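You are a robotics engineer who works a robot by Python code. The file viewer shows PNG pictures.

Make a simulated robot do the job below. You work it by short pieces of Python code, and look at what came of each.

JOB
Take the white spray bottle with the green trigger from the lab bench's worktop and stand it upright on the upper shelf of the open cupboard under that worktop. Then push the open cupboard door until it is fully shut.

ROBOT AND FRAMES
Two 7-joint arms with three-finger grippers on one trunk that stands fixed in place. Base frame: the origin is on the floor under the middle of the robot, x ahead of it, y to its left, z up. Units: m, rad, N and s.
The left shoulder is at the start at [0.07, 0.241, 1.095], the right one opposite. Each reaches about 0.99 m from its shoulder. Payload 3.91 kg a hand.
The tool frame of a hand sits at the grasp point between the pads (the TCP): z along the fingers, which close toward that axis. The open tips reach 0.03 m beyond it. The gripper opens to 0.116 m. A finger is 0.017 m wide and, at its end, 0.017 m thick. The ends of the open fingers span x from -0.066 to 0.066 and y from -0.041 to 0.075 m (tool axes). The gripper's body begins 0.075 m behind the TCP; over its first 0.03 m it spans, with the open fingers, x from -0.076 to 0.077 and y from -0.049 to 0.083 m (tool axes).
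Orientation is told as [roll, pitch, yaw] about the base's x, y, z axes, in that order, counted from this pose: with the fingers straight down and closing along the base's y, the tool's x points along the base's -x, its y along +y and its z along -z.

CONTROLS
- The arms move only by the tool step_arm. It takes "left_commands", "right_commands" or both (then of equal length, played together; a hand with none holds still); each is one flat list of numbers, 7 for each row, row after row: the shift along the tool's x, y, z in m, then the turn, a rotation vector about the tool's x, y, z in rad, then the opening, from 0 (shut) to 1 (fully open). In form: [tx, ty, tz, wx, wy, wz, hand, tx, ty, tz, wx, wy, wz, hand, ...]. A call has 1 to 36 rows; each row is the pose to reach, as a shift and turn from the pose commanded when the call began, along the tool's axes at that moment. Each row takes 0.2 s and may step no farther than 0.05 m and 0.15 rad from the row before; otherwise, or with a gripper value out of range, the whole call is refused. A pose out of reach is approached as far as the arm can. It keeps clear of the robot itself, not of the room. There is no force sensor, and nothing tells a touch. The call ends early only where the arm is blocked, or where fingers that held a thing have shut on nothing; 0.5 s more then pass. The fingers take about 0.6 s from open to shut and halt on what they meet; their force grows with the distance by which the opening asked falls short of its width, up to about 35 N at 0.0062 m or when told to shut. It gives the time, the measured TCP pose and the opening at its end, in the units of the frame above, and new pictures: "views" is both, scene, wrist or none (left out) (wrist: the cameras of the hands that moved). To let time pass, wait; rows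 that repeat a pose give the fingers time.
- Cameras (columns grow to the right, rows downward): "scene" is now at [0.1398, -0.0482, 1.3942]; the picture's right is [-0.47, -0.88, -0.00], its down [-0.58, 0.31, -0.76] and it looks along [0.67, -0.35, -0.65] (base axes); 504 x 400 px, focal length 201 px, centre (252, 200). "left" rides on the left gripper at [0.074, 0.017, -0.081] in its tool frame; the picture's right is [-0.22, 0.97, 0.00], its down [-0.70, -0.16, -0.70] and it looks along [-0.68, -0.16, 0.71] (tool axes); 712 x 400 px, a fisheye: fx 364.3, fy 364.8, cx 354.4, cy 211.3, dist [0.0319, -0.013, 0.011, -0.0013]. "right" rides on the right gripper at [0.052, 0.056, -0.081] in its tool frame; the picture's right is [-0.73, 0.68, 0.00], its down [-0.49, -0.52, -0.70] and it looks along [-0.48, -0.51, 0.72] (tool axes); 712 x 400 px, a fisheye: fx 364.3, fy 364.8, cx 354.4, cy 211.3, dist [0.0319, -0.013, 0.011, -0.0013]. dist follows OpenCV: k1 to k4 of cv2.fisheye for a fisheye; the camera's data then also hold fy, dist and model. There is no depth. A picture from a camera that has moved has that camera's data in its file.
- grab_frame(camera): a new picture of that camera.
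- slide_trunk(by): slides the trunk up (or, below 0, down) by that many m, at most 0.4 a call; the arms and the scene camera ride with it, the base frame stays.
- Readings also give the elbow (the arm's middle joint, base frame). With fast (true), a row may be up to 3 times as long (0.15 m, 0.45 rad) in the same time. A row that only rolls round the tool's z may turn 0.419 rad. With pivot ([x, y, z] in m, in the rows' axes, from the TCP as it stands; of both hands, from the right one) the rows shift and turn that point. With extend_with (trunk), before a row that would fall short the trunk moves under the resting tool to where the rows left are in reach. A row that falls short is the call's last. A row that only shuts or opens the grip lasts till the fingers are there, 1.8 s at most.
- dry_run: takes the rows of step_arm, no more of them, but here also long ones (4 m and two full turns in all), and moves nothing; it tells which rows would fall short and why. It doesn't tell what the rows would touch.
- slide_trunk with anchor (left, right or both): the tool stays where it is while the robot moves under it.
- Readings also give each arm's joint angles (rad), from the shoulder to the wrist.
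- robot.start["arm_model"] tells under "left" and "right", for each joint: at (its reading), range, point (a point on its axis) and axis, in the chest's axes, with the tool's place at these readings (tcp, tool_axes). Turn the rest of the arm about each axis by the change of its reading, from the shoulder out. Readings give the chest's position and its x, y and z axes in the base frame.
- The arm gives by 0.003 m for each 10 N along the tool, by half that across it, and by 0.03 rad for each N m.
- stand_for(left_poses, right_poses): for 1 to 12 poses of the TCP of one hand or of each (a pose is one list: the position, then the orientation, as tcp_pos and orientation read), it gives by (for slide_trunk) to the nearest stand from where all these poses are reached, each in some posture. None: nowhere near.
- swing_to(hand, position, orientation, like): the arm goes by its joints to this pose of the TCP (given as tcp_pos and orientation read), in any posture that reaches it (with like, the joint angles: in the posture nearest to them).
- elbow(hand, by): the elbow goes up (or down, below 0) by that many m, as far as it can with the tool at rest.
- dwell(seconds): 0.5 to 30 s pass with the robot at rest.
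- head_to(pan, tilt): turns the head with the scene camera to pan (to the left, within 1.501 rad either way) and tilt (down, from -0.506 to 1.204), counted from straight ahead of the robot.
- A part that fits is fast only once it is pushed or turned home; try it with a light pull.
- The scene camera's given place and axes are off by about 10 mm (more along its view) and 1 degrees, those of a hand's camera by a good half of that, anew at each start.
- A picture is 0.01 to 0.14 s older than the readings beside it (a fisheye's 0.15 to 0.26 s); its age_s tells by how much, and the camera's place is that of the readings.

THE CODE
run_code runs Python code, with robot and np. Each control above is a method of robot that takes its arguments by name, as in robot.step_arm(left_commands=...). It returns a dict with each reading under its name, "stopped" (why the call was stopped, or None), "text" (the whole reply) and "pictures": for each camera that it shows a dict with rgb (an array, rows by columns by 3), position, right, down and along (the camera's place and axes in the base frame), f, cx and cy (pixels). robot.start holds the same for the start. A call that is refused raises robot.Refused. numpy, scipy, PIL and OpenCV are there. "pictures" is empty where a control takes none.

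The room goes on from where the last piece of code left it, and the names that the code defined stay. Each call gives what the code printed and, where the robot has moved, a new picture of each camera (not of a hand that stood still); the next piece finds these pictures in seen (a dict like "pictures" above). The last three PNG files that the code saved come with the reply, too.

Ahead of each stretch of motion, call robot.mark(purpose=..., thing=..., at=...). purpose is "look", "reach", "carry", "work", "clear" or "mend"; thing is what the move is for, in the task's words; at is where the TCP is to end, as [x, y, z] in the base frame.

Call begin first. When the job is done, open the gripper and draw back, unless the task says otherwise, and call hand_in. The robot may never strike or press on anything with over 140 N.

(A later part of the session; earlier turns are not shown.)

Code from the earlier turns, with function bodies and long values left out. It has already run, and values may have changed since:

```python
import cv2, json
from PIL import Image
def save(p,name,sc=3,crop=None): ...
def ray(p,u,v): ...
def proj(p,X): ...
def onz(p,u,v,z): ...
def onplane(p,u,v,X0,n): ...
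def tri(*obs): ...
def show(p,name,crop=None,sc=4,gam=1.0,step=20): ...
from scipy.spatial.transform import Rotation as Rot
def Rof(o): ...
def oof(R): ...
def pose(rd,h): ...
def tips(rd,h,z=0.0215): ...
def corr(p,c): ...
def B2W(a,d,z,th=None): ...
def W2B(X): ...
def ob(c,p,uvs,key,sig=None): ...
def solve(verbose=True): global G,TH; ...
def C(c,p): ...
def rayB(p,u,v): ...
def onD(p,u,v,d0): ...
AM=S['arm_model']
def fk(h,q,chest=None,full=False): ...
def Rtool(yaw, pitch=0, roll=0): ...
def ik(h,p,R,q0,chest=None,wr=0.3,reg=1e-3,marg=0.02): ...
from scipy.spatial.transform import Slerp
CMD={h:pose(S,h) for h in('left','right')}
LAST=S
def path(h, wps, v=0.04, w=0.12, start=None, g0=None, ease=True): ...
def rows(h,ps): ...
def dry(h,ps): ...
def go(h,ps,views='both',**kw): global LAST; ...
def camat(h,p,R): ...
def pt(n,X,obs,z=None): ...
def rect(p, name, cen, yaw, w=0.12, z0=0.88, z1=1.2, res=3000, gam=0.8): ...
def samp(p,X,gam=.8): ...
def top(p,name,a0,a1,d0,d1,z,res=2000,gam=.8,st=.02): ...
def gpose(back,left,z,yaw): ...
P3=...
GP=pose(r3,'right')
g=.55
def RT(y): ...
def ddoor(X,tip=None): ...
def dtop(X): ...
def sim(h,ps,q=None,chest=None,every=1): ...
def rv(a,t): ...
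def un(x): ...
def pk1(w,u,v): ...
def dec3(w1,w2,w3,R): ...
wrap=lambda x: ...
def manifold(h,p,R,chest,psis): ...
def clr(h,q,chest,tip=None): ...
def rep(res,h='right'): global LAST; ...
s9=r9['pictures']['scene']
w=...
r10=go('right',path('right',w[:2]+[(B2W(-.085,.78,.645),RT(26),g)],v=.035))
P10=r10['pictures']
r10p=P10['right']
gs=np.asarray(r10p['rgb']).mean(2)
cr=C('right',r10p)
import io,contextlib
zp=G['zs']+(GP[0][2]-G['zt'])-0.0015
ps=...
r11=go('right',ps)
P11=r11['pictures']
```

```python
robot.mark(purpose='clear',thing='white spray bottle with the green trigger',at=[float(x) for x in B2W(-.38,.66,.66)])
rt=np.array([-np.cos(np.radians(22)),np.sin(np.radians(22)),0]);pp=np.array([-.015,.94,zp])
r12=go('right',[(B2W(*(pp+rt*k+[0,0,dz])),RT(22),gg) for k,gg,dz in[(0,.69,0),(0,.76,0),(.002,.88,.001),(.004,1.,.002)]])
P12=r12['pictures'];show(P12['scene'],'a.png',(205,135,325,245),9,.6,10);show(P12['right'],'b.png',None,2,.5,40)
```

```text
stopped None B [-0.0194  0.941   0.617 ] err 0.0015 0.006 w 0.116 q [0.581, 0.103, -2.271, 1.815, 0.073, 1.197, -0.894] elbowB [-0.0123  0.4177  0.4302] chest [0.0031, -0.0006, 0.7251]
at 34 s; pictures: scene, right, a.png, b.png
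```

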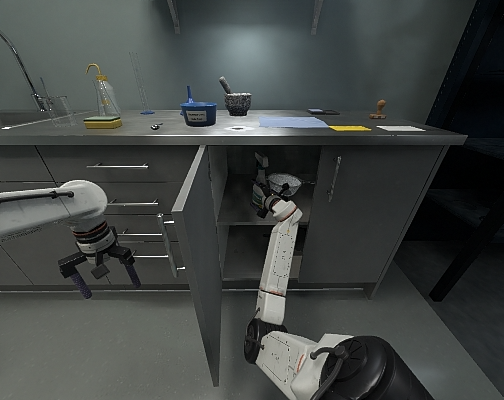

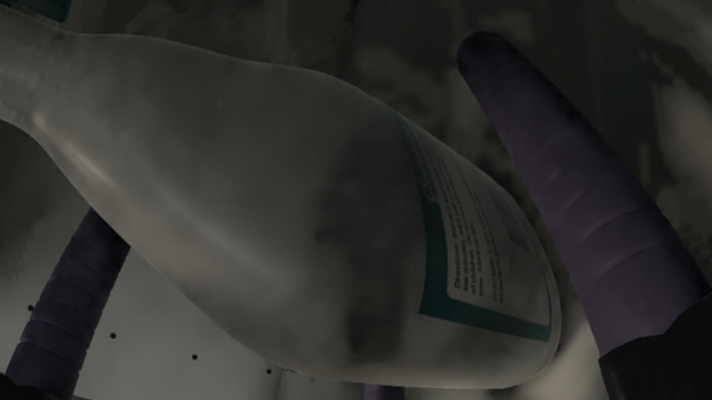

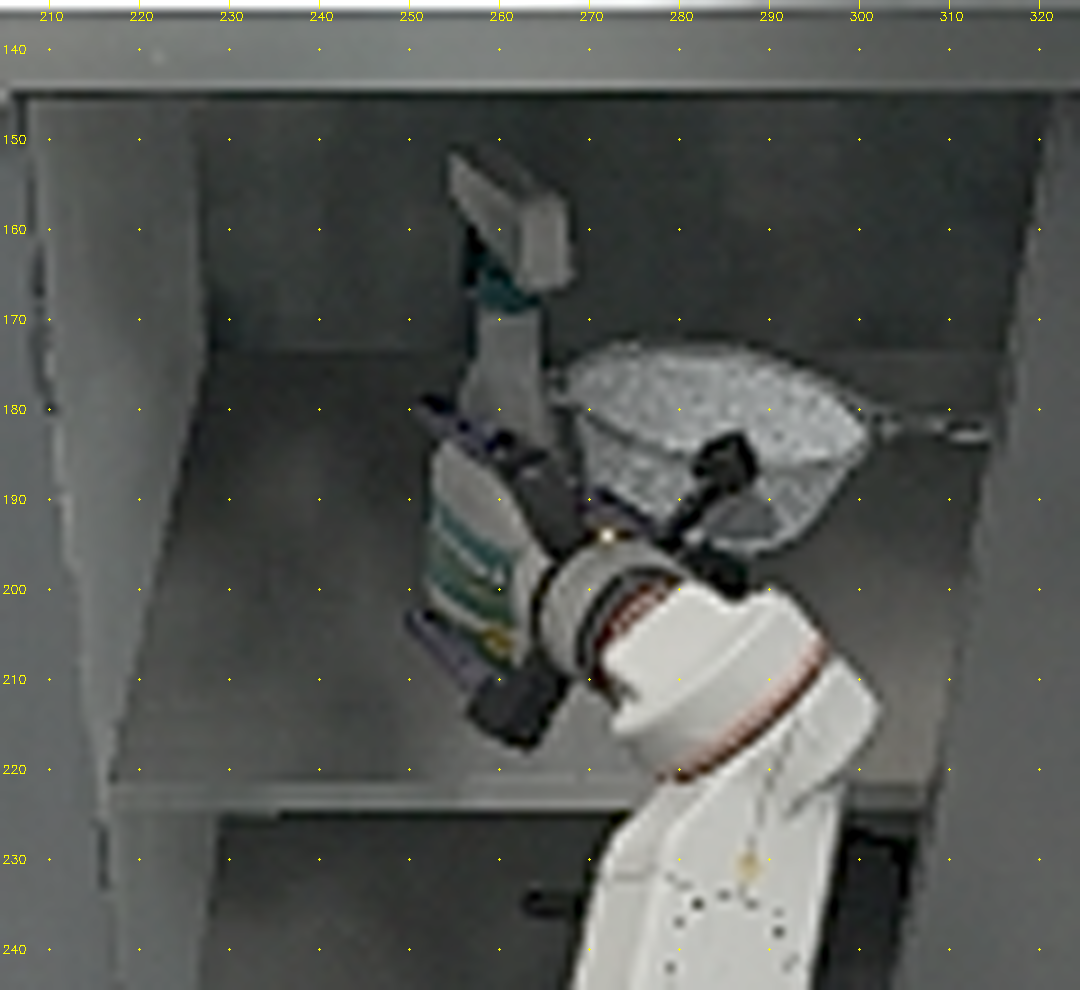

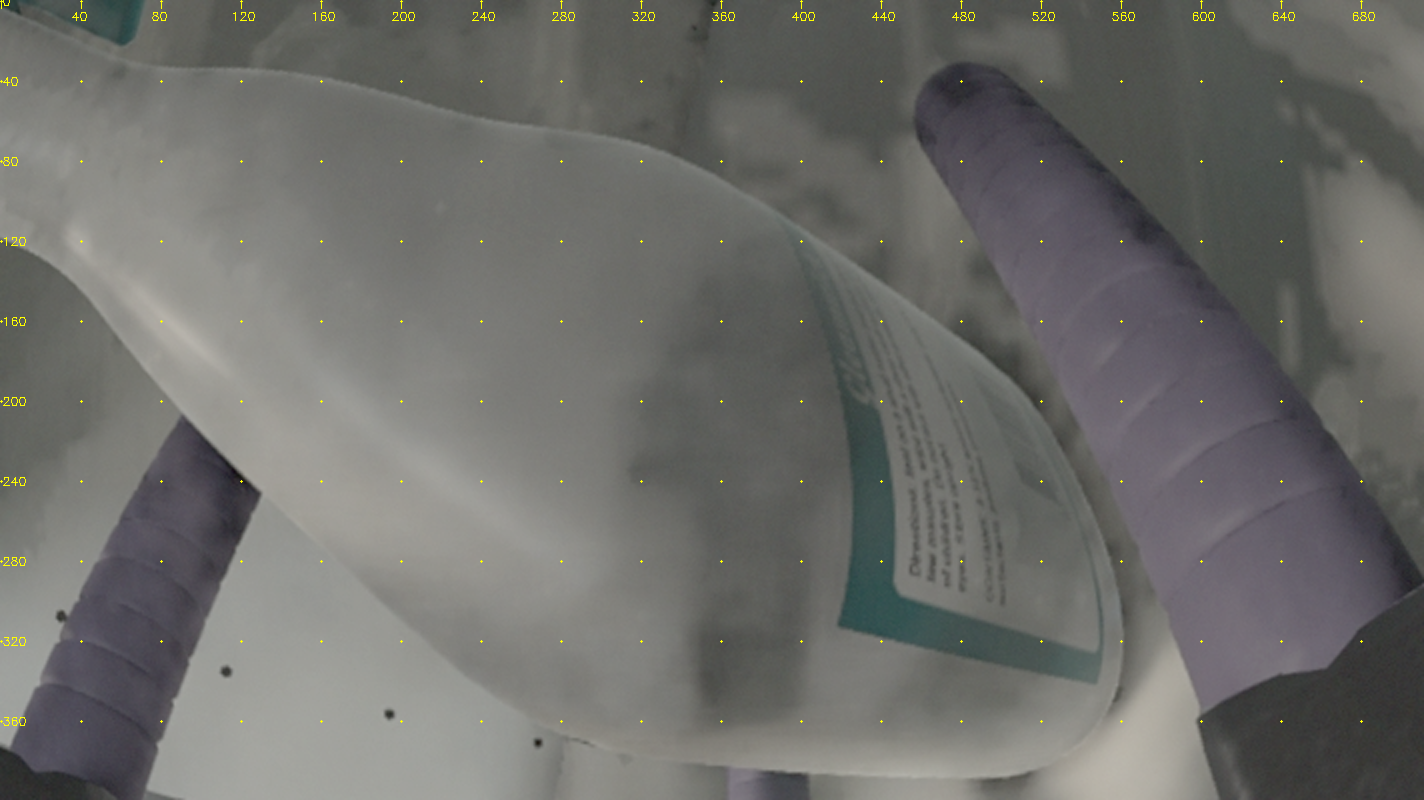

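```python
cr=C('right',P12['right']);fw=np.array([np.sin(np.radians(22)),np.cos(np.radians(22)),0]);pB=W2B(pose(r12,'right')[0])
for uv,h_ in[((418,312),.0878),((548,341),.021)]:
    X=W2B(onz(cr,*uv,G['zs']+h_))-pB;print('label corner fwd,right',X@fw,X@rt)
print([((W2B(t)-pB)@rt).round(4) for t in tips(r12,'right')])
c9=C('scene',s9)
print('door', {k:round(float(G[k]),4) for k in('doa','dod','dia','did','oha','ohd','ae','ar','dd','dh','ah','ain')})
print(W2B(onz(c9,199,145.5,G['doz'])),W2B(onz(c9,204.5,145.5,G['doz'])))
print(LAST['left_joint angles'],W2B(LAST['left_elbow']),W2B(LAST['left_tcp_pos']))
ch=LAST['chest position']
for nm,p,R in[('start',B2W(.23,.60,.65),Rtool(-50,45,180)),('start2',B2W(.23,.60,.70),Rtool(-50,10,180)),('end',B2W(0.01,.795,.70),Rtool(-15,10,180))]:
    print(nm)
    for ps_,q,mg in manifold('left',p,R,ch,range(-180,180,30)): print(' ',ps_,q.round(2),round(mg,2),W2B(fk('left',q,ch,True)[2][3]).round(2))
```

```text
label corner fwd,right -0.03817530356957137 0.026540744983004842
label corner fwd,right -0.037962368698024364 0.026552913557982026
[np.float64(0.0661), np.float64(-0.0388), np.float64(-0.0276)]
door {'doa': 0.1599, 'dod': 0.4124, 'dia': 0.1426, 'did': 0.413, 'oha': 0.2013, 'ohd': 0.4503, 'ae': -0.2166, 'ar': -0.6326, 'dd': 0.8253, 'dh': 0.779, 'ah': -0.2629, 'ain': 0.1766}
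[0.1943 0.7939 0.8731] [0.1765 0.7939 0.8731]
[2.318, -0.178, 0.628, 1.204, 0.024, -1.393, 1.108] [0.3636 0.138  0.9514] [0.4005 0.5121 0.6034]
start
  -150 [ 1.11 -0.19  2.46  1.33 -1.37 -1.92  0.1 ] 0.11 [0.39 0.18 0.59]
  -150 [ 1.11 -0.19  2.46  1.33  0.53  1.92  2.  ] 0.11 [0.39 0.18 0.59]
  -120 [ 1.36  0.02  2.07  1.33 -1.14 -1.52 -0.01] 0.42 [0.46 0.15 0.66]
  -120 [1.36 0.02 2.07 1.33 1.12 1.52 2.24] 0.42 [0.46 0.15 0.66]
  -90 [ 1.67  0.11  1.64  1.33 -0.81 -1.14 -0.22] 0.51 [0.49 0.13 0.77]
  -90 [1.67 0.11 1.64 1.33 1.71 1.14 2.3 ] 0.51 [0.49 0.13 0.77]
  -60 [ 2.    0.06  1.2   1.33 -0.29 -0.86 -0.59] 0.46 [0.46 0.13 0.87]
  -60 [2.   0.06 1.2  1.33 2.4  0.86 2.1 ] 0.46 [0.46 0.13 0.87]
  -30 [ 2.27 -0.12  0.8   1.33  0.48 -0.82 -1.07] 0.28 [0.38 0.13 0.94]
  0 [ 2.47 -0.38  0.44  1.33  1.22 -1.03 -1.37] 0.02 [0.28 0.15 0.97]
  0 [ 2.47 -0.38  0.44  1.33 -2.47  1.03  1.22] 0.02 [0.28 0.15 0.97]
start2
  -150 [ 0.95 -0.04  2.45  1.47 -1.25 -1.26 -0.34] 0.11 [0.42 0.13 0.53]
  -150 [ 0.95 -0.04  2.45  1.47  1.19  1.26  2.1 ] 0.11 [0.42 0.13 0.53]
  -120 [ 1.23  0.19  2.05  1.47 -0.92 -0.86 -0.55] 0.52 [0.5  0.1  0.62]
  -120 [1.23 0.19 2.05 1.47 1.77 0.86 2.14] 0.52 [0.5  0.1  0.62]
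  -90 [ 1.59  0.27  1.58  1.47 -0.25 -0.57 -1.05] 0.67 [0.53 0.09 0.73]
  -90 [1.59 0.27 1.58 1.47 2.6  0.57 1.8 ] 0.26 [0.53 0.09 0.73]
  -60 [ 1.95  0.19  1.11  1.47  0.78 -0.62 -1.74] 0.59 [0.5  0.09 0.85]
  -60 [ 1.95  0.19  1.11  1.47 -2.68  0.62  1.08] 0.18 [0.5  0.09 0.85]
  -30 [ 2.23 -0.03  0.71  1.47  1.52 -0.95 -1.96] 0.37 [0.42 0.12 0.93]
  -30 [ 2.23 -0.03  0.71  1.47 -2.12  0.95  0.67] 0.37 [0.42 0.12 0.93]
  0 [ 2.41 -0.34  0.35  1.47  2.08 -1.36 -1.87] 0.06 [0.31 0.15 0.96]
  0 [ 2.41 -0.34  0.35  1.47 -1.83  1.36  0.5 ] 0.06 [0.31 0.15 0.96]
end
at 34 s; pictures: none, as the robot has not moved
```

```python
from scipy.optimize import minimize
H=np.array([.198,.821])
def dv(phi):
    f=np.radians(phi);return np.array([-np.cos(f),-np.sin(f)]),np.array([np.sin(f),-np.cos(f)])
ql=np.array(LAST['left_joint angles']);rg=np.array(AM['left']['range'])
for phi in(0,5,10,15,20,30,45):
    u,n=dv(phi)
    def tip(q):
        p,R=fk('left',q,ch);return W2B(p+R[:,2]*.03)
    o=minimize(lambda q:-(tip(q)[:2]-H)@u+1e-4*np.sum((q-ql)**2),ql,bounds=list(zip(rg[:,0]+.03,rg[:,1]-.03)),constraints=dict(type='eq',fun=lambda q:(tip(q)[:2]-H)@n),method='SLSQP')
    z=W2B(fk('left',o.x,ch)[1][:,2]);print(phi,round((tip(o.x)[:2]-H)@u,3),tip(o.x).round(3),o.x.round(2),'yaw',np.degrees(np.arctan2(z[0],z[1])).round(),'pitch',np.degrees(-np.arcsin(z[2])).round())
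```

```text
0 0.119 [0.079 0.821 0.726] [ 1.57 -0.37  1.58  0.91  0.25  0.09  1.11] yaw -24.0 pitch 1.0
5 0.147 [0.051 0.808 0.726] [ 1.57 -0.37  1.57  0.96 -0.02  0.1   1.11] yaw -27.0 pitch 0.0
10 0.185 [0.015 0.789 0.726] [ 1.57 -0.37  1.57  1.02 -0.02  0.1   1.11] yaw -30.0 pitch 0.0
15 0.236 [-0.03   0.76   0.726] [ 1.57 -0.37  1.57  1.1  -0.02  0.1   1.11] yaw -35.0 pitch 0.0
20 0.299 [-0.083  0.719  0.726] [ 1.57 -0.37  1.57  1.21 -0.02  0.1   1.11] yaw -41.0 pitch 0.0
30 0.494 [-0.23   0.574  1.009] [ 2.59 -0.37  1.57  1.28 -0.02  0.1   1.11] yaw -45.0 pitch 0.0
45 0.979 [-0.494  0.129  1.057] [ 2.94 -0.37  2.21  1.45  0.9   0.05  1.11] yaw -80.0 pitch 2.0
at 34 s; pictures: none, as the robot has not moved
```

```python
def push_pose(phi,rad,R,z,off=0):
    u,n=dv(phi);nW=B2W(n[0],n[1],0);cs=[R@np.array([.0098*np.cos(a),.0098*np.sin(a),.0215]) for a in np.radians([90,210,330])]
    t=R@np.array([0,0,.0215]);sup=max(-(c-t)@nW for c in cs)+.0085;X=H+rad*u
    return B2W(X[0],X[1],z)+nW*(sup+off)-t
def pp_(phi,off=0,rend=.10):
    k=max(phi,0)/85;R=Rtool(-20-35*k,10+10*k,80);return (push_pose(phi,rend+(.24-rend)*k,R,.72-.04*k,off),R,0.)
pre=pp_(85,.035);print(W2B(pre[0]))
psl=path('left',[pre]);print(len(psl))
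for rend in(.11,.10,.09):
    arc=[pp_(f,0,rend) for f in np.linspace(85,0,18)]+[pp_(0,-.008,rend)];dry('left',psl[1::2]+arc)
sim('left',psl+[pp_(f) for f in np.linspace(85,0,18)]+[pp_(0,-.008)],every=2)
for p,R,gg in psl[::2]+[pp_(85)]:
    pts=[W2B(p+R@np.array(x)) for x in[(.1,.023,-.09),(.085,-.05,-.09),(-.085,-.05,-.09),(0,.095,-.09)]]+[W2B(p+R@np.array([(.058*gg+.017)*np.cos(a),(.058*gg+.017)*np.sin(a),.025])) for a in np.radians([90,210,330])]
    print(round(min(ddoor(x) for x in pts[:4]),3),round(min(ddoor(x) for x in pts[4:]),3),round(min(np.linalg.norm(x[:2]-[.201,.45]) for x in pts),3))
b0=W2B(CMD['right'][0])
psr=path('right',[(B2W(*(b0-.05*fw-.003*rt+[0,0,.003])),RT(22),1),(B2W(*(b0-.11*fw-.004*rt+[0,0,.012])),RT(22),1),(B2W(-.10,.76,.645),RT(26),1),(B2W(-.21,.69,.655),RT(26),1),(B2W(-.32,.67,.67),RT(20),1)],v=.035)
print(len(psr));dry('right',psr);print([((W2B(x[0])-b0)@np.array([fw,rt]).T).round(4) for x in psr[:5]])
```

```text
[0.2426 0.566  0.6874]
12
every row is in reach
every row is in reach
every row is in reach
[0.39 0.51 0.61] [ 2.3  -0.16  0.65  1.2   0.04 -1.38  1.09] elb [0.37 0.14 0.95] wr [0.4  0.51 0.83] 0.0 0.0 (0.232, 0.266)
[0.36 0.52 0.62] [ 2.29 -0.06  0.74  1.26  0.08 -1.25  1.02] elb [0.4  0.12 0.95] wr [0.42 0.49 0.84] 0.0 0.0 (0.246, 0.284)
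[0.34 0.53 0.64] [ 2.26  0.04  0.82  1.33  0.11 -1.12  0.92] elb [0.43 0.1  0.94] wr [0.42 0.47 0.84] 0.0 0.0 (0.257, 0.301)
[0.31 0.54 0.65] [ 2.19  0.13  0.92  1.39  0.15 -0.98  0.81] elb [0.46 0.08 0.93] wr [0.43 0.46 0.82] 0.0 0.0 (0.263, 0.316)
[0.28 0.55 0.67] [ 2.09  0.21  1.04  1.45  0.18 -0.85  0.68] elb [0.49 0.07 0.9 ] wr [0.43 0.45 0.8 ] 0.0 0.0 (0.262, 0.329)
[0.25 0.56 0.68] [ 1.95  0.26  1.18  1.49  0.22 -0.73  0.52] elb [0.51 0.07 0.85] wr [0.42 0.44 0.77] 0.0 0.0 (0.254, 0.34)
[0.21 0.57 0.69] [ 1.92  0.23  1.23  1.53  0.22 -0.62  0.47] elb [0.51 0.09 0.84] wr [0.38 0.45 0.76] 0.0 0.0 (0.216, 0.339)
[0.17 0.59 0.69] [ 1.93  0.16  1.24  1.55  0.21 -0.45  0.45] elb [0.49 0.1  0.85] wr [0.33 0.45 0.76] 0.0 0.0 (0.169, 0.333)
[0.14 0.61 0.7 ] [ 1.94  0.08  1.25  1.52  0.2  -0.3   0.44] elb [0.47 0.13 0.85] wr [0.29 0.47 0.76] 0.0 0.0 (0.127, 0.321)
[0.11 0.64 0.7 ] [ 1.93 -0.01  1.26  1.46  0.2  -0.19  0.43] elb [0.44 0.15 0.85] wr [0.26 0.48 0.76] 0.0 0.0 (0.091, 0.304)
[0.1  0.67 0.7 ] [ 1.93 -0.1   1.26  1.38  0.2  -0.1   0.44] elb [0.42 0.17 0.85] wr [0.23 0.5  0.76] 0.0 0.0 (0.061, 0.286)
[0.09 0.71 0.71] [ 1.93 -0.18  1.26  1.28  0.2  -0.04  0.44] elb [0.39 0.19 0.84] wr [0.21 0.53 0.76] 0.0 0.0 (0.038, 0.266)
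[0.08 0.73 0.71] [ 1.92 -0.26  1.24  1.18  0.21  0.01  0.45] elb [0.37 0.2  0.84] wr [0.2  0.54 0.76] 0.0 0.0 (0.022, 0.248)
[0.09 0.76 0.72] [ 1.92 -0.32  1.23  1.08  0.22  0.05  0.46] elb [0.35 0.21 0.83] wr [0.19 0.56 0.76] 0.0 0.0 (0.012, 0.233)
[0.1  0.78 0.72] [ 1.92 -0.38  1.2   0.99  0.23  0.09  0.46] elb [0.33 0.22 0.83] wr [0.18 0.58 0.76] 0.0 0.0 (0.006, 0.22)
[0.11 0.8  0.72] [ 1.72 -0.38  1.46  0.9   0.95  0.22 -0.65] elb [0.33 0.23 0.77] wr [0.18 0.59 0.76] 0.0001 0.0 (0.004, 0.209)
0.134 0.153 0.108
0.123 0.13 0.097
0.114 0.108 0.087
0.106 0.087 0.077
0.098 0.065 0.067
0.087 0.043 0.056
0.049 0.002 0.024
14
every row is in reach
[array([-0.0172, -0.0013]), array([-0.0515, -0.0031]), array([-0.0856, -0.0042]), array([-0.1195, -0.0036]), array([-0.1532, -0.0016])]
at 34 s; pictures: scene
```

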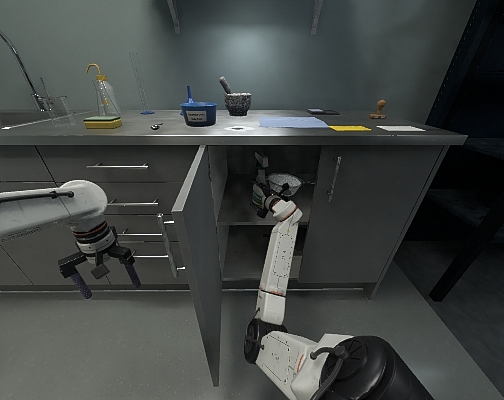

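```python
robot.mark(purpose='clear',thing='white spray bottle with the green trigger',at=[float(x) for x in psr[-1][0]])
r13=go('right',psr);P13=r13['pictures'];show(P13['scene'],'a.png',(160,130,420,320),5,.6,10);show(P13['right'],'b.png',None,2,.55,20)
```

```text
stopped None B [-0.3178  0.6698  0.6701] err 0.0022 0.0071 w 0.116 q [0.051, 0.295, -1.491, 2.32, 0.565, 1.887, -1.025] elbowB [-0.2077  0.3283  0.3797] chest [0.0028, -0.0022, 0.725]
at 37 s; pictures: scene, right, a.png, b.png
```

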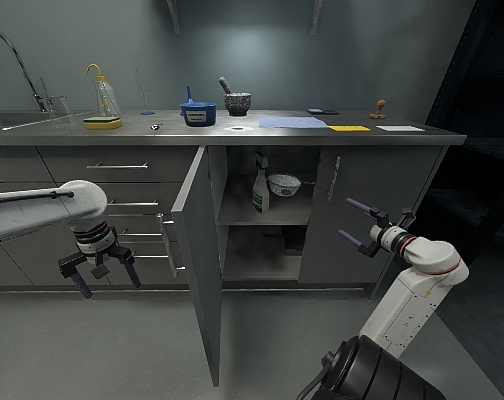

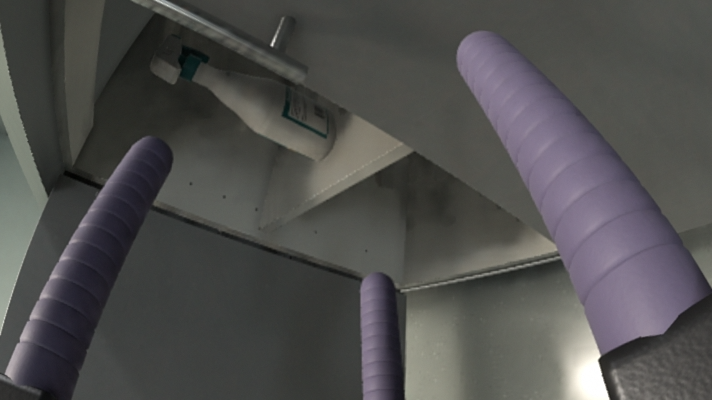

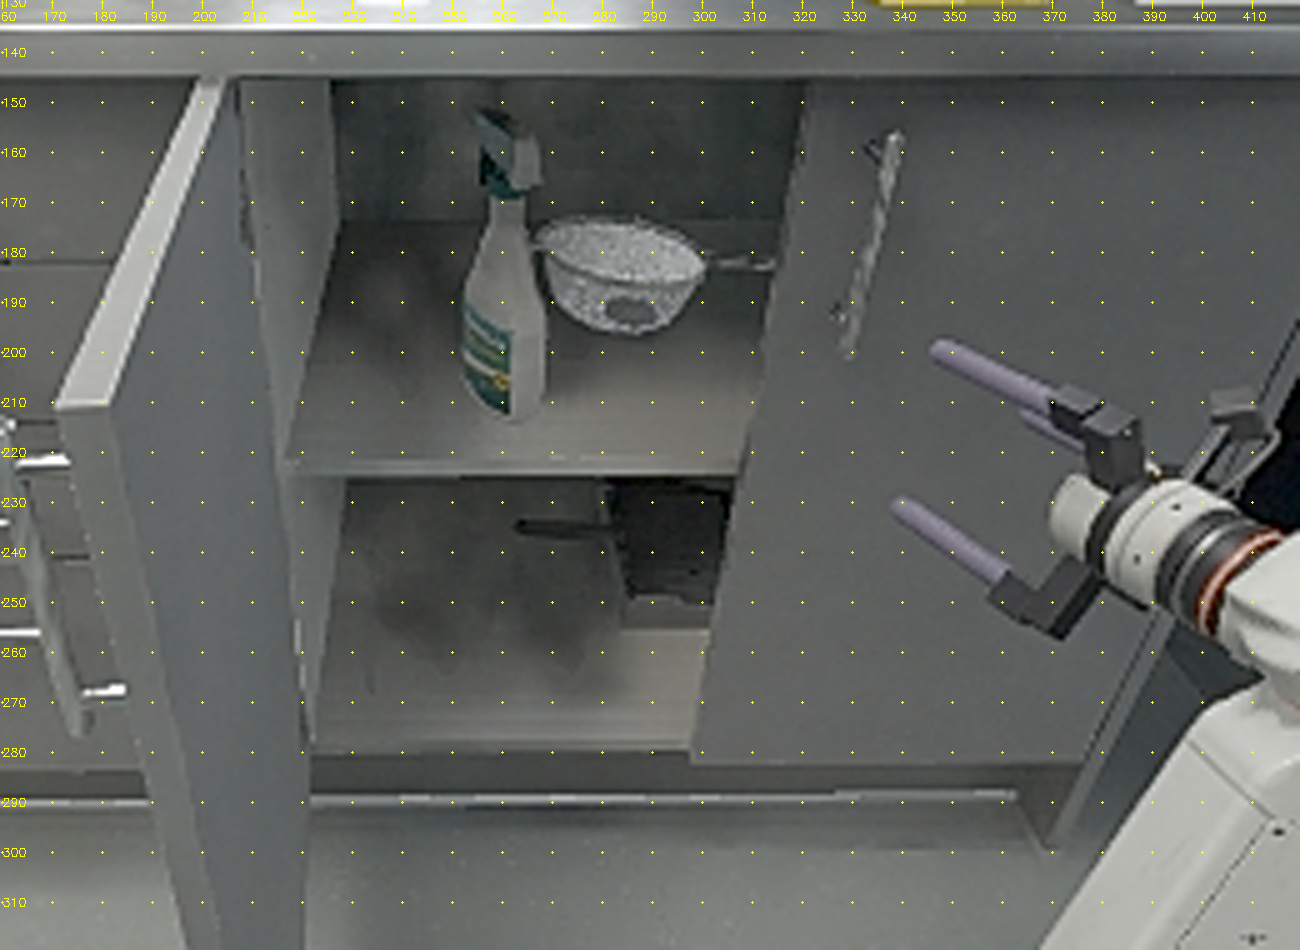

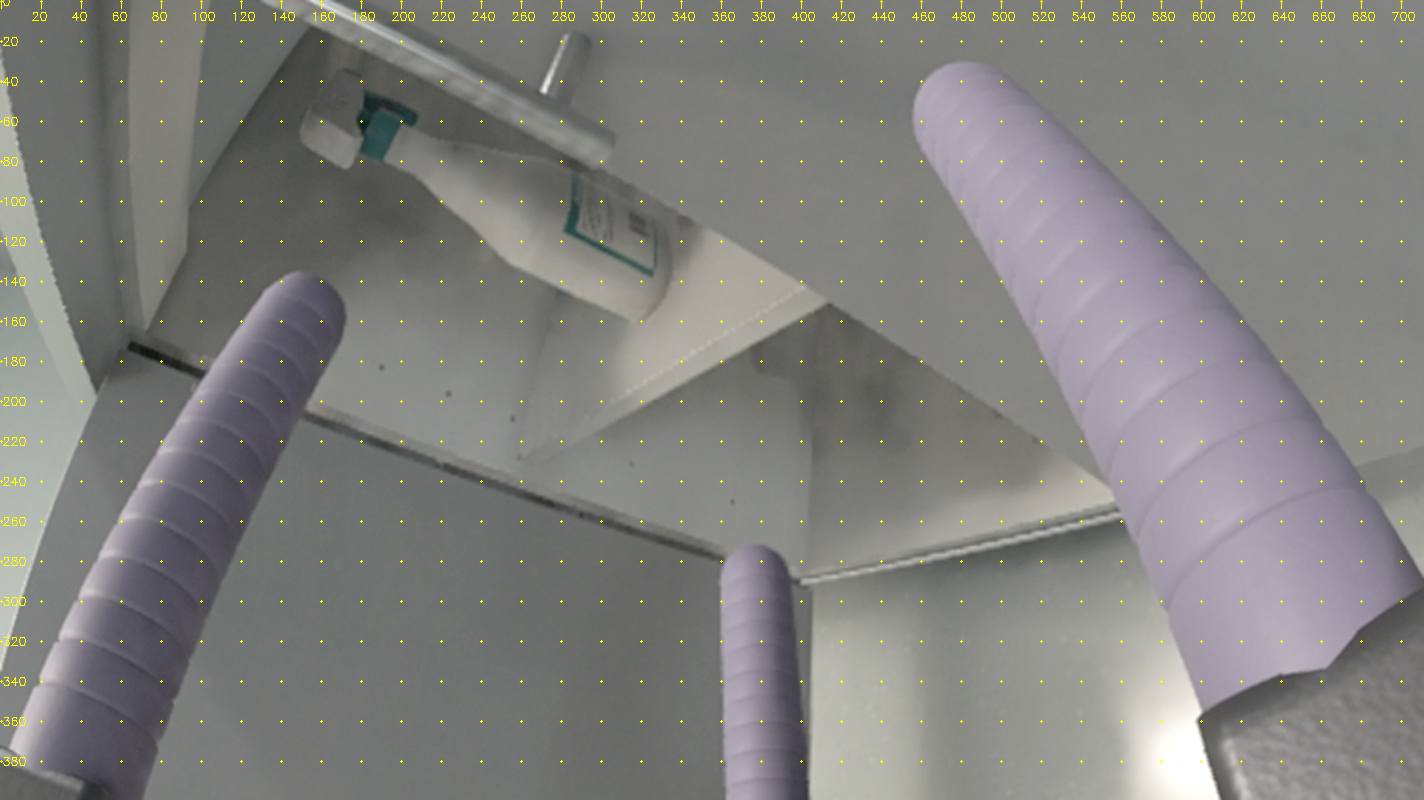

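```python
r13p=P13['right'];cr=C('right',r13p)
ob('right',r13p,[(415,150),(500,206),(340,106)],('ae','dd',None),2);ob('right',r13p,[(303,77)],('ah','dh','zh2'),2.5);ob('right',r13p,[(288,21)],('ah','dd',None),3)
with contextlib.redirect_stdout(io.StringIO()): solve()
print({k:round(float(G[k]),4) for k in('doa','dod','oha','ohd','ae','dd','dh','ah')})
def pp_(phi,off=0,rend=.105):
    k=max(phi,0)/85;R=Rtool(-20-35*k,10+10*k,80);return (push_pose(phi,rend+(.21-rend)*k**.8,R,.72-.04*k,off),R,0.)
CMD['left']=pose(LAST,'left')
psl=path('left',[pp_(85,.025)])
arc=[pp_(85,.008)]+[pp_(f) for f in[83,79,74,68,62,56,50,44,38,32,26,21,16,12,9]]
dd=dry('left',psl+arc)
if 'every row' in dd['text']:
    robot.mark(purpose='reach',thing='open cupboard door',at=[float(x) for x in psl[-1][0]])
    r14=go('left',psl,views='none')
    if not r14['stopped']:
        robot.mark(purpose='work',thing='open cupboard door',at=[float(x) for x in pp_(0)[0]])
        r15=go('left',arc);P15=r15['pictures'];show(P15['scene'],'a.png',(130,130,420,320),5,.6,10)
        r15p=robot.grab_frame(camera='right')['pictures']['right'];show(r15p,'b.png',None,2,.55,20)
```

```text
{'doa': 0.1596, 'dod': 0.4115, 'oha': 0.2013, 'ohd': 0.4499, 'ae': -0.2162, 'dd': 0.8227, 'dh': 0.7788, 'ah': -0.2623}
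every row is in reach
stopped None B [0.2339 0.5934 0.6862] err 0.0038 0.0027 w 0.0087 q [1.904, 0.204, 1.222, 1.408, 0.251, -0.728, 0.49] elbowB [0.5018 0.0963 0.8328] chest [0.0028, -0.002, 0.725]
stopped None B [0.0862 0.7688 0.7216] err 0.0032 0.005 w 0.0081 q [1.927, -0.34, 1.232, 1.072, 0.237, 0.115, 0.421] elbowB [0.3389 0.2133 0.8348] chest [0.0026, -0.0027, 0.725]
at 45 s; pictures: scene, left, a.png, b.png
```

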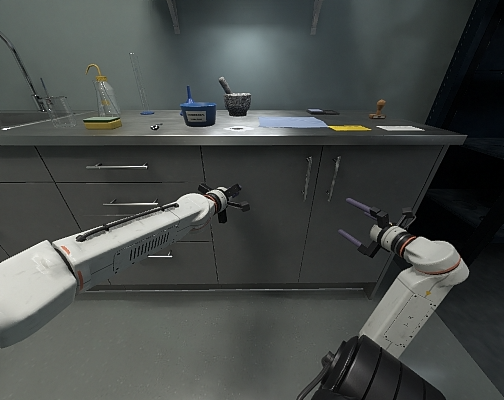

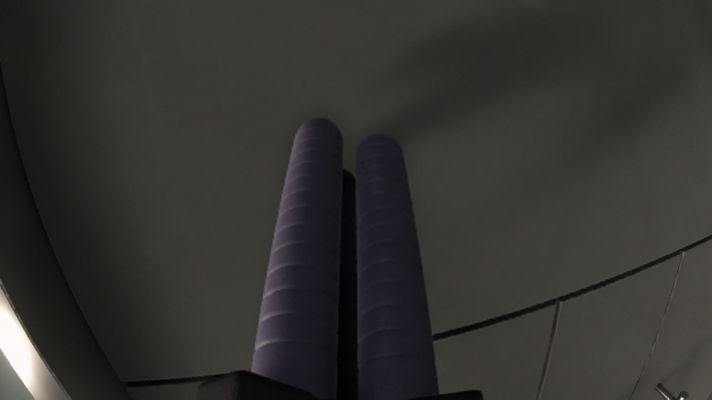

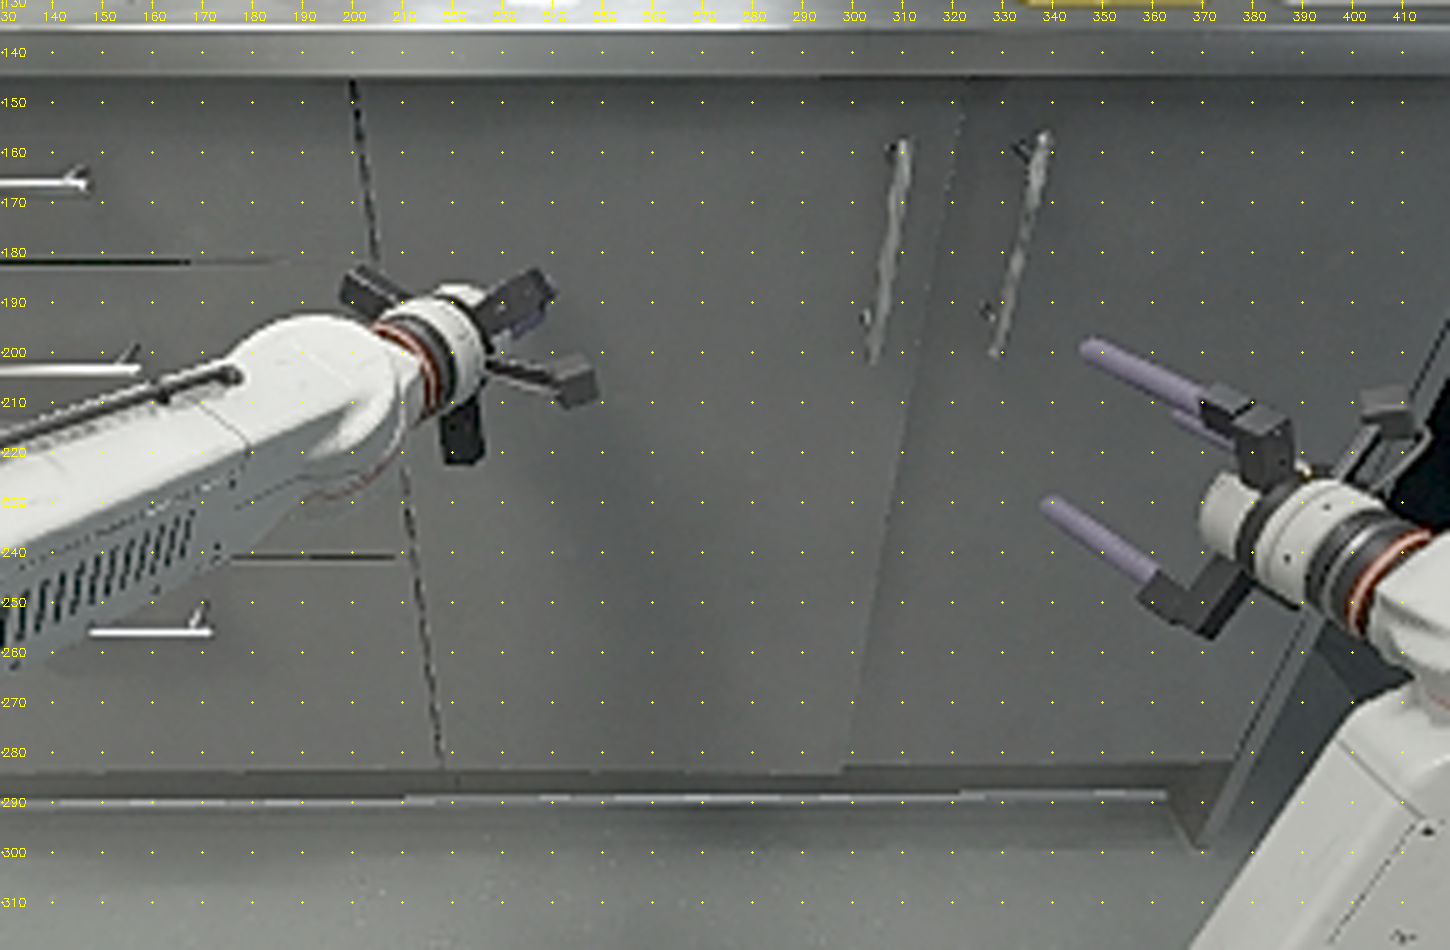

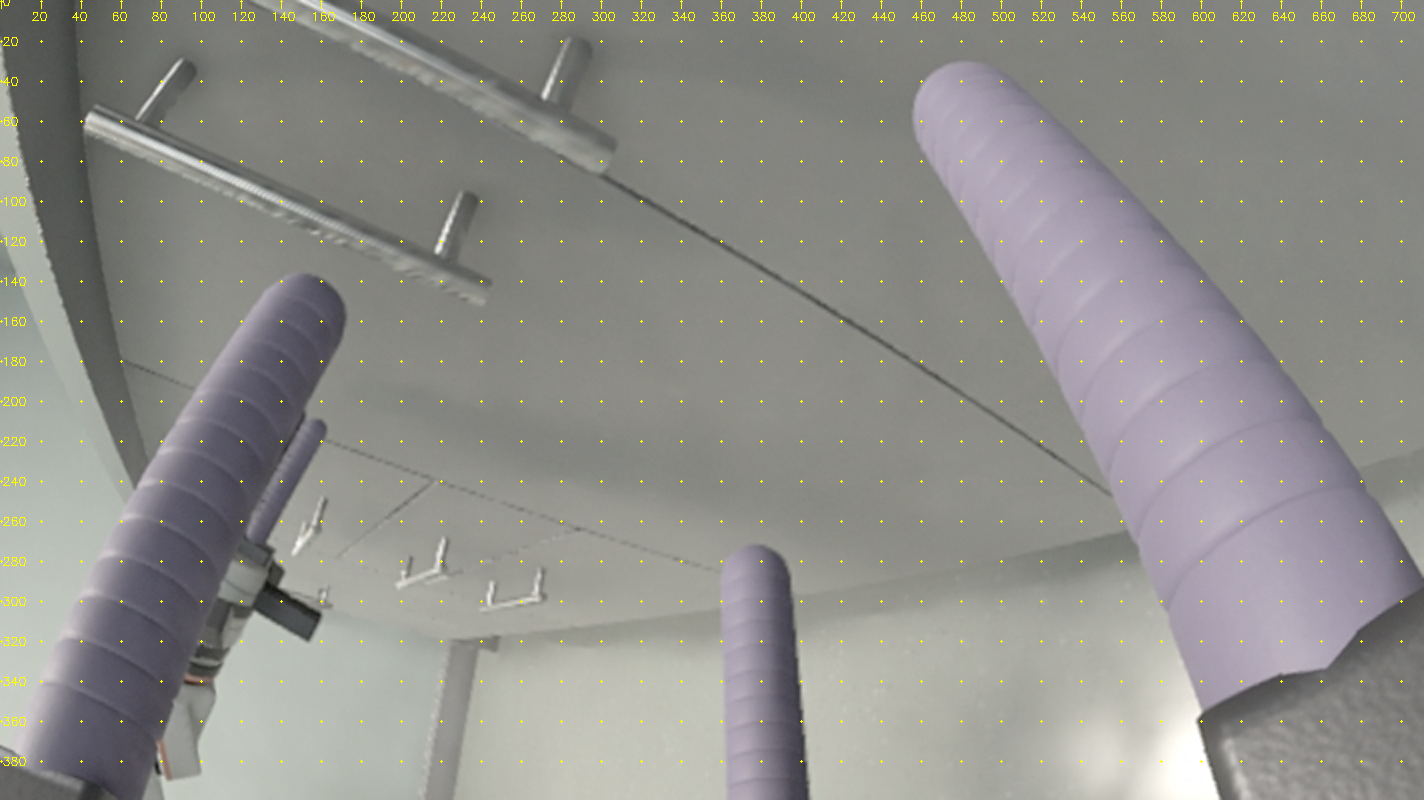

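```python
cr=C('right',r15p);cs=C('scene',P15['scene'])
print('handle',W2B(tri((cr,243,146),(cs,304,202))[0]),W2B(tri((cr,44,60),(cs,310.3,158))[0]),'other',W2B(tri((cr,304,78),(cs,328.5,200.7))[0]))
tp=[W2B(t) for t in tips(r15,'left')];gap=G['dd']-max(t[1] for t in tp)-.0085;print(tp,gap)
p,R=pose(r15,'left');CMD['left']=(p,CMD['left'][1]);b=W2B(p)
Rend=pp_(0)[1];sl=Slerp([0,1],Rot.from_matrix([CMD['left'][1],Rend]))
fin=[(B2W(*(b+[.014*min(1,k/.85),(gap+.002)*k,0])),sl(min(1,k/.85)*.7).as_matrix(),0.) for k in(.3,.6,.8,.92,1.)]
dd=dry('left',fin)
if 'every row' in dd['text']:
    r16=go('left',fin);P16=r16['pictures'];print(W2B(fin[-1][0]),[W2B(t)[1]+.0085 for t in tips(r16,'left')]);show(P16['scene'],'a.png',(130,130,420,320),5,.6,10)
    r16p=robot.grab_frame(camera='right')['pictures']['right'];show(r16p,'b.png',None,2,.55,20)
```

```text
handle [-0.1711  0.7771  0.6699] [-0.1695  0.7762  0.8382] other [-0.2629  0.7797  0.6712]
[array([0.0768, 0.7851, 0.7054]), array([0.0883, 0.7936, 0.7218]), array([0.0684, 0.7857, 0.7254])] 0.020606916940173643
every row is in reach
stopped None B [0.0985 0.7838 0.7198] err 0.0079 0.0091 w 0.0081 q [1.906, -0.379, 1.215, 0.984, 0.246, 0.108, 0.422] elbowB [0.3264 0.2216 0.8234] chest [0.0011, -0.0015, 0.7251]
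[0.1002 0.7914 0.7216] [np.float64(0.8092065972578599), np.float64(0.8170607061922115), np.float64(0.8098251616999719)]
at 48 s; pictures: scene, left, a.png, b.png
```

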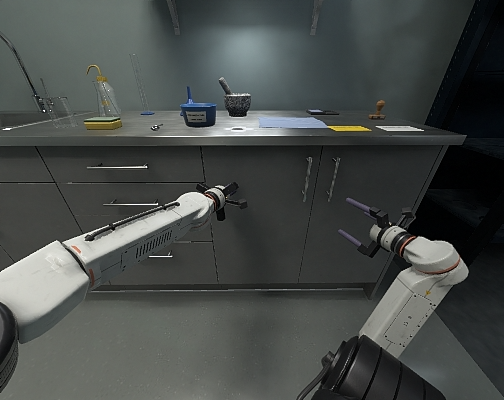

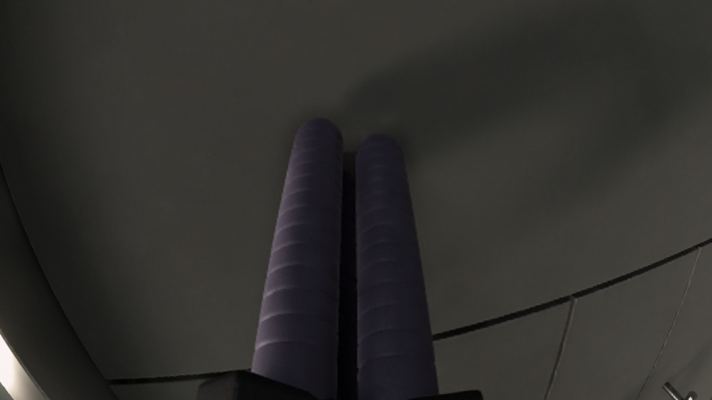

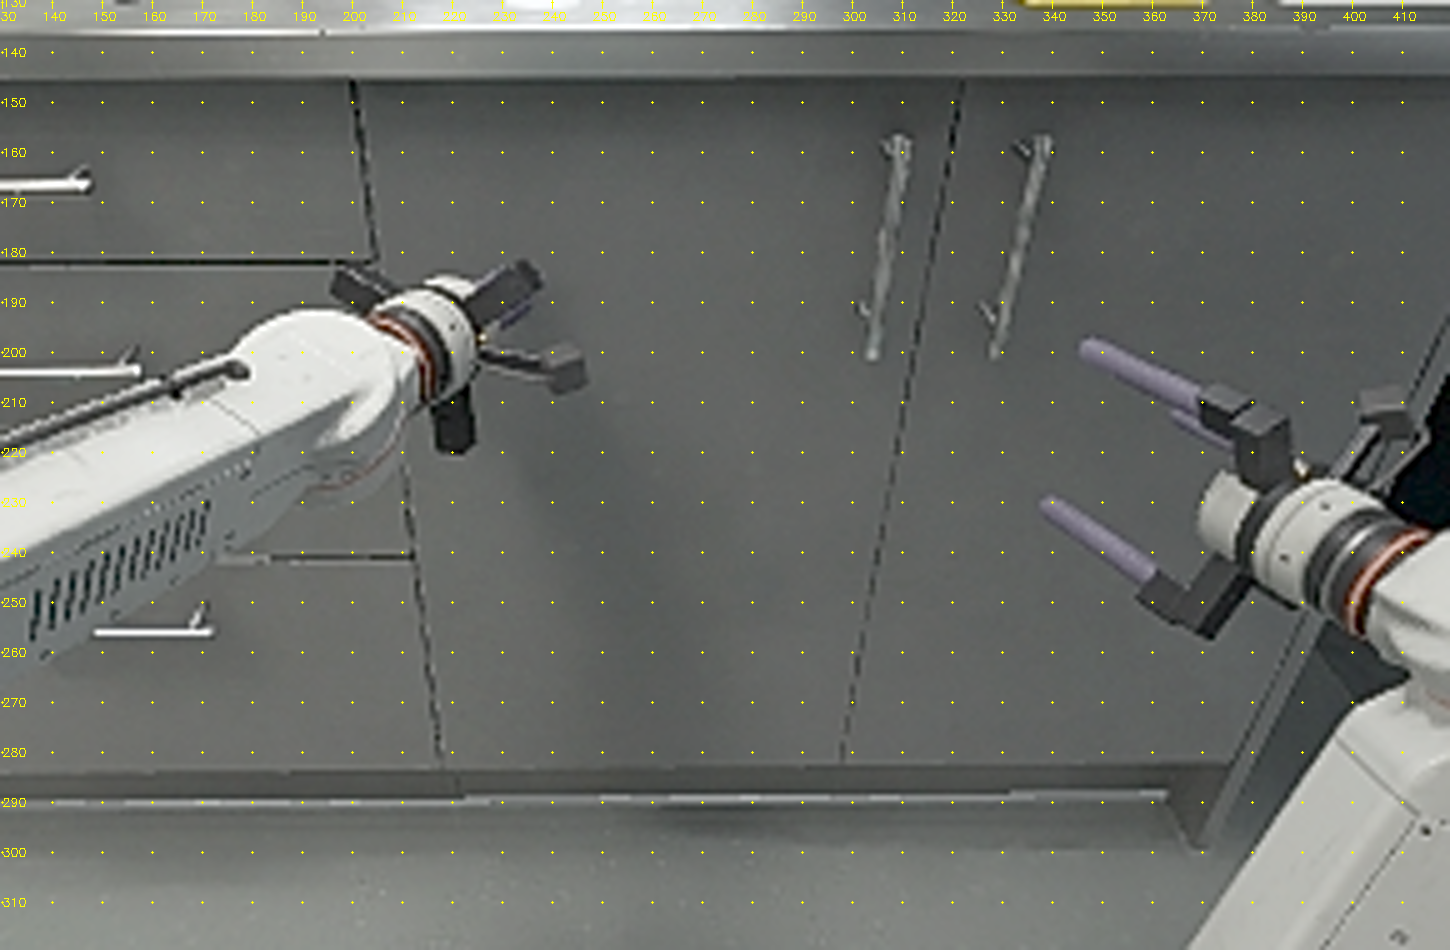

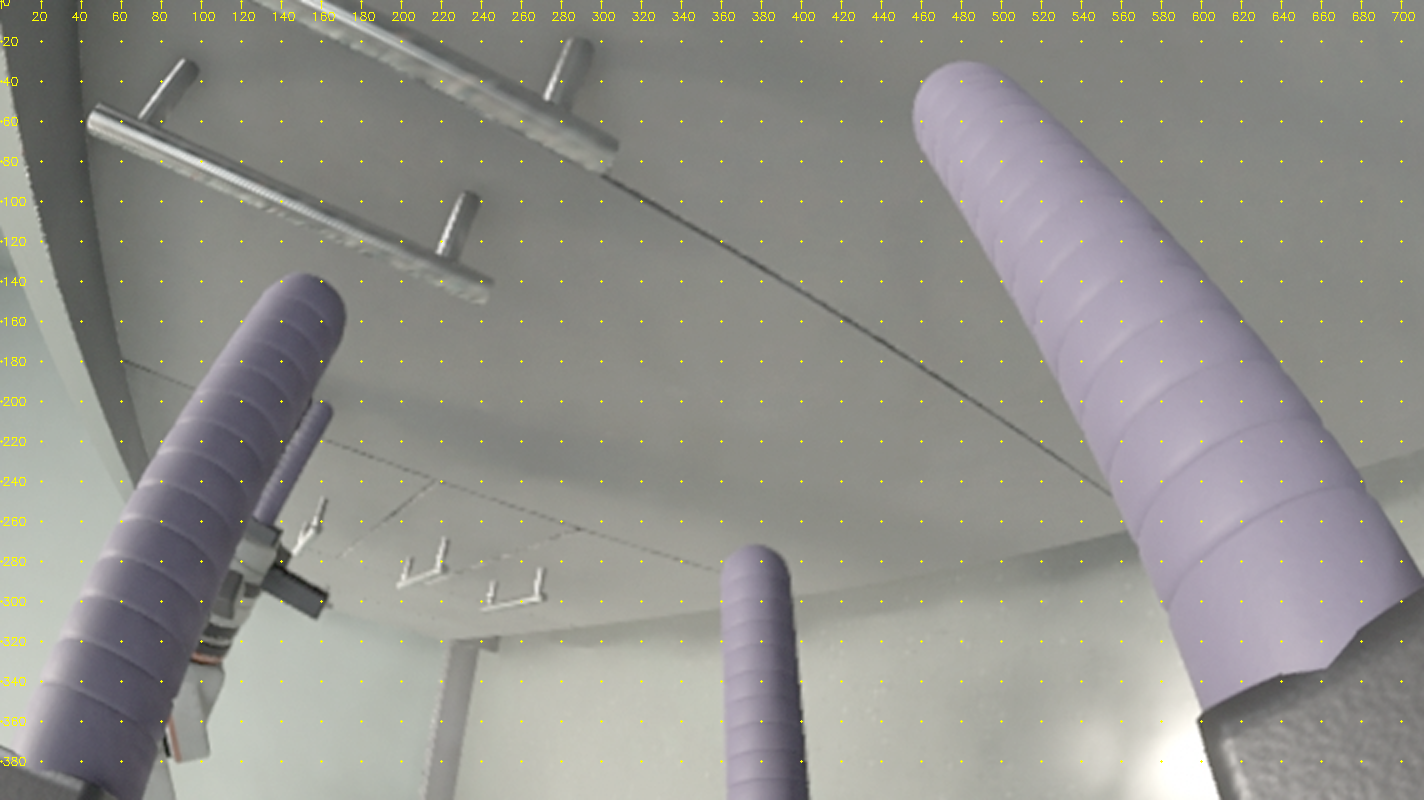

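```python
b=W2B(CMD['left'][0]);Rl=CMD['left'][1]
ps=path('left',[(B2W(*(b+[.008,-.04,0])),Rl,0.),(B2W(.19,.62,.72),Rtool(-32,18,80),1.)])
dd=dry('left',ps)
robot.mark(purpose='clear',thing='cupboard door',at=[float(x) for x in ps[-1][0]])
r17=go('left',ps);P17=r17['pictures']
sf=robot.grab_frame(camera='scene')['pictures']['scene'];show(sf,'a.png',(40,50,480,320),3,.6,40)
r17p=robot.grab_frame(camera='right')['pictures']['right'];show(r17p,'b.png',None,2,.55,20)
```

```text
every row is in reach
stopped None B [0.1887 0.617  0.7206] err 0.0033 0.004 w 0.116 q [2.075, 0.147, 1.183, 1.646, 0.25, -0.021, 0.428] elbowB [0.4679 0.0976 0.8931] chest [0.0019, -0.002, 0.7244]
at 52 s; pictures: scene, left, a.png, b.png
```

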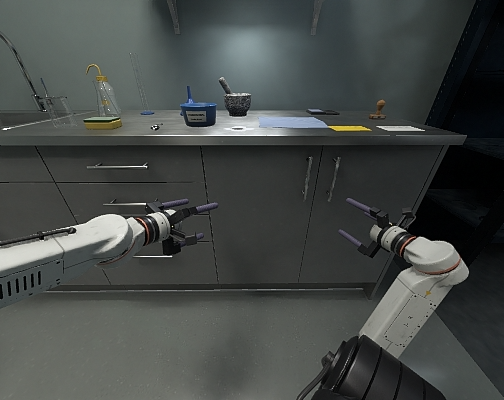

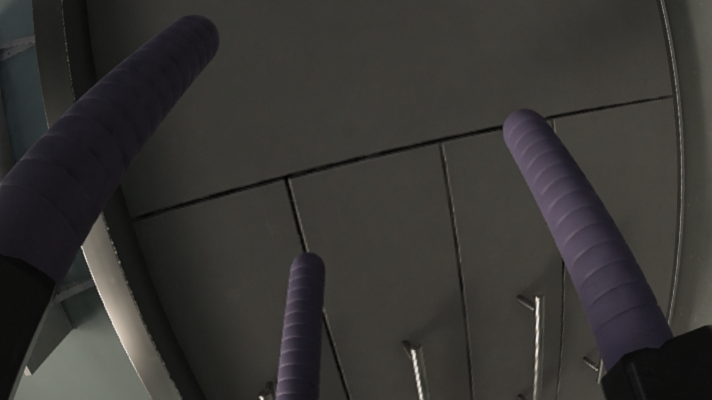

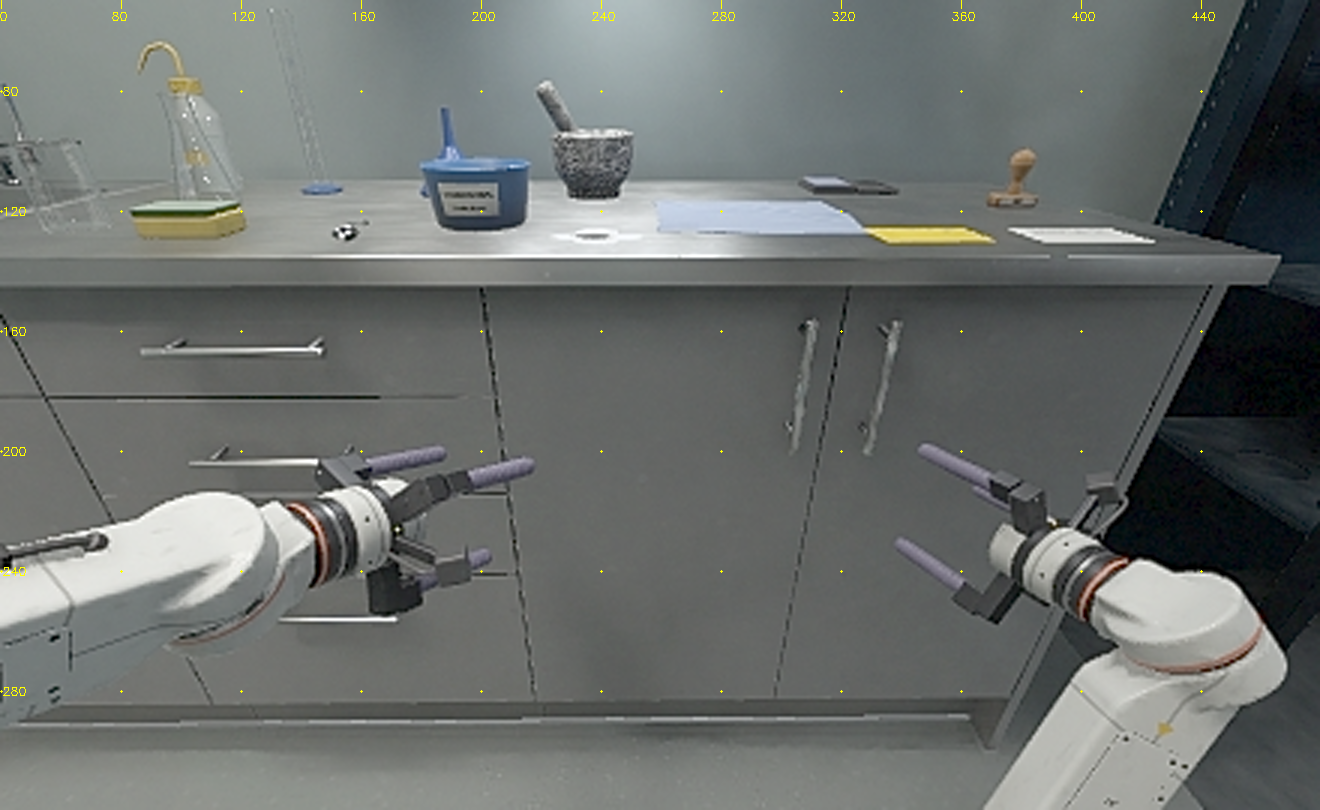

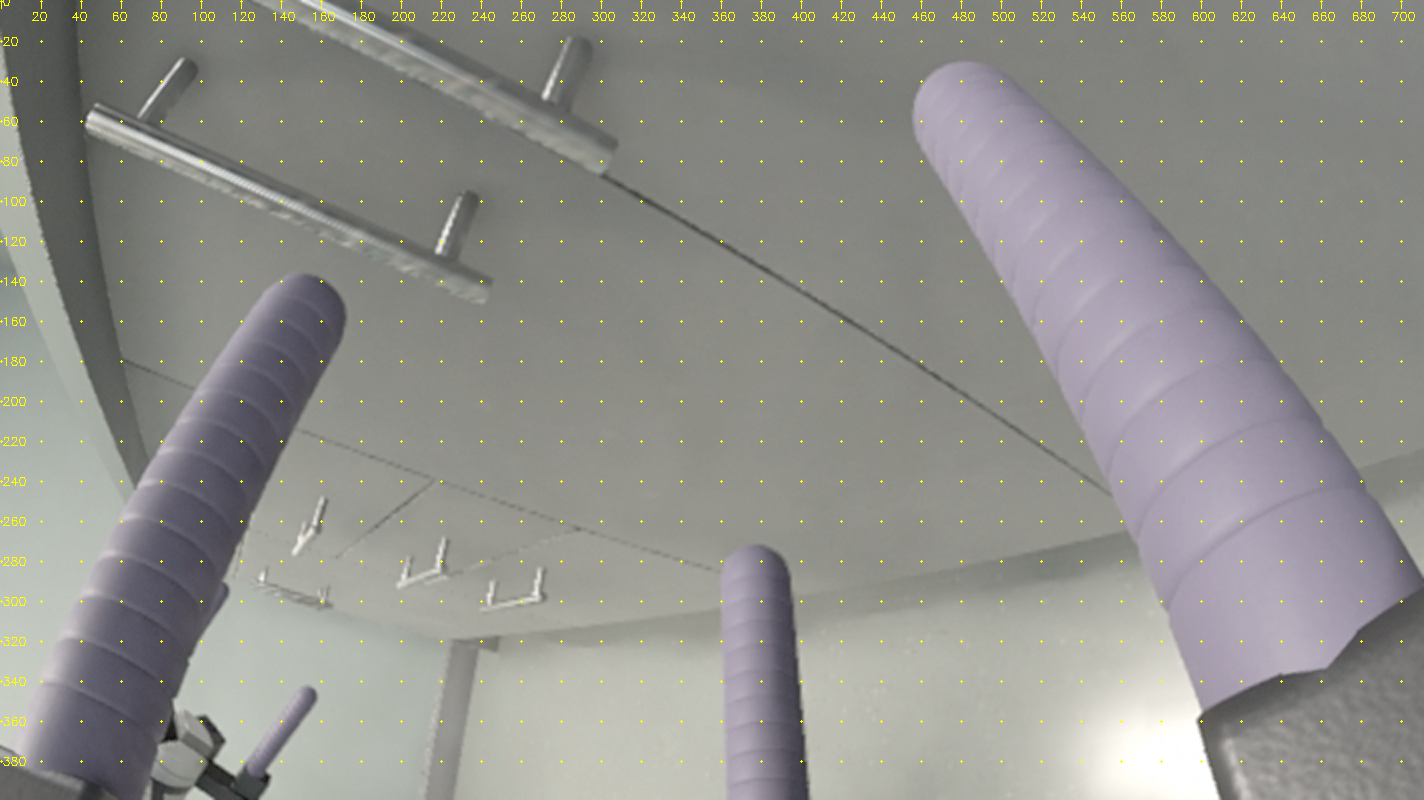

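Request:
hand_in()

```text
Handed in.
```

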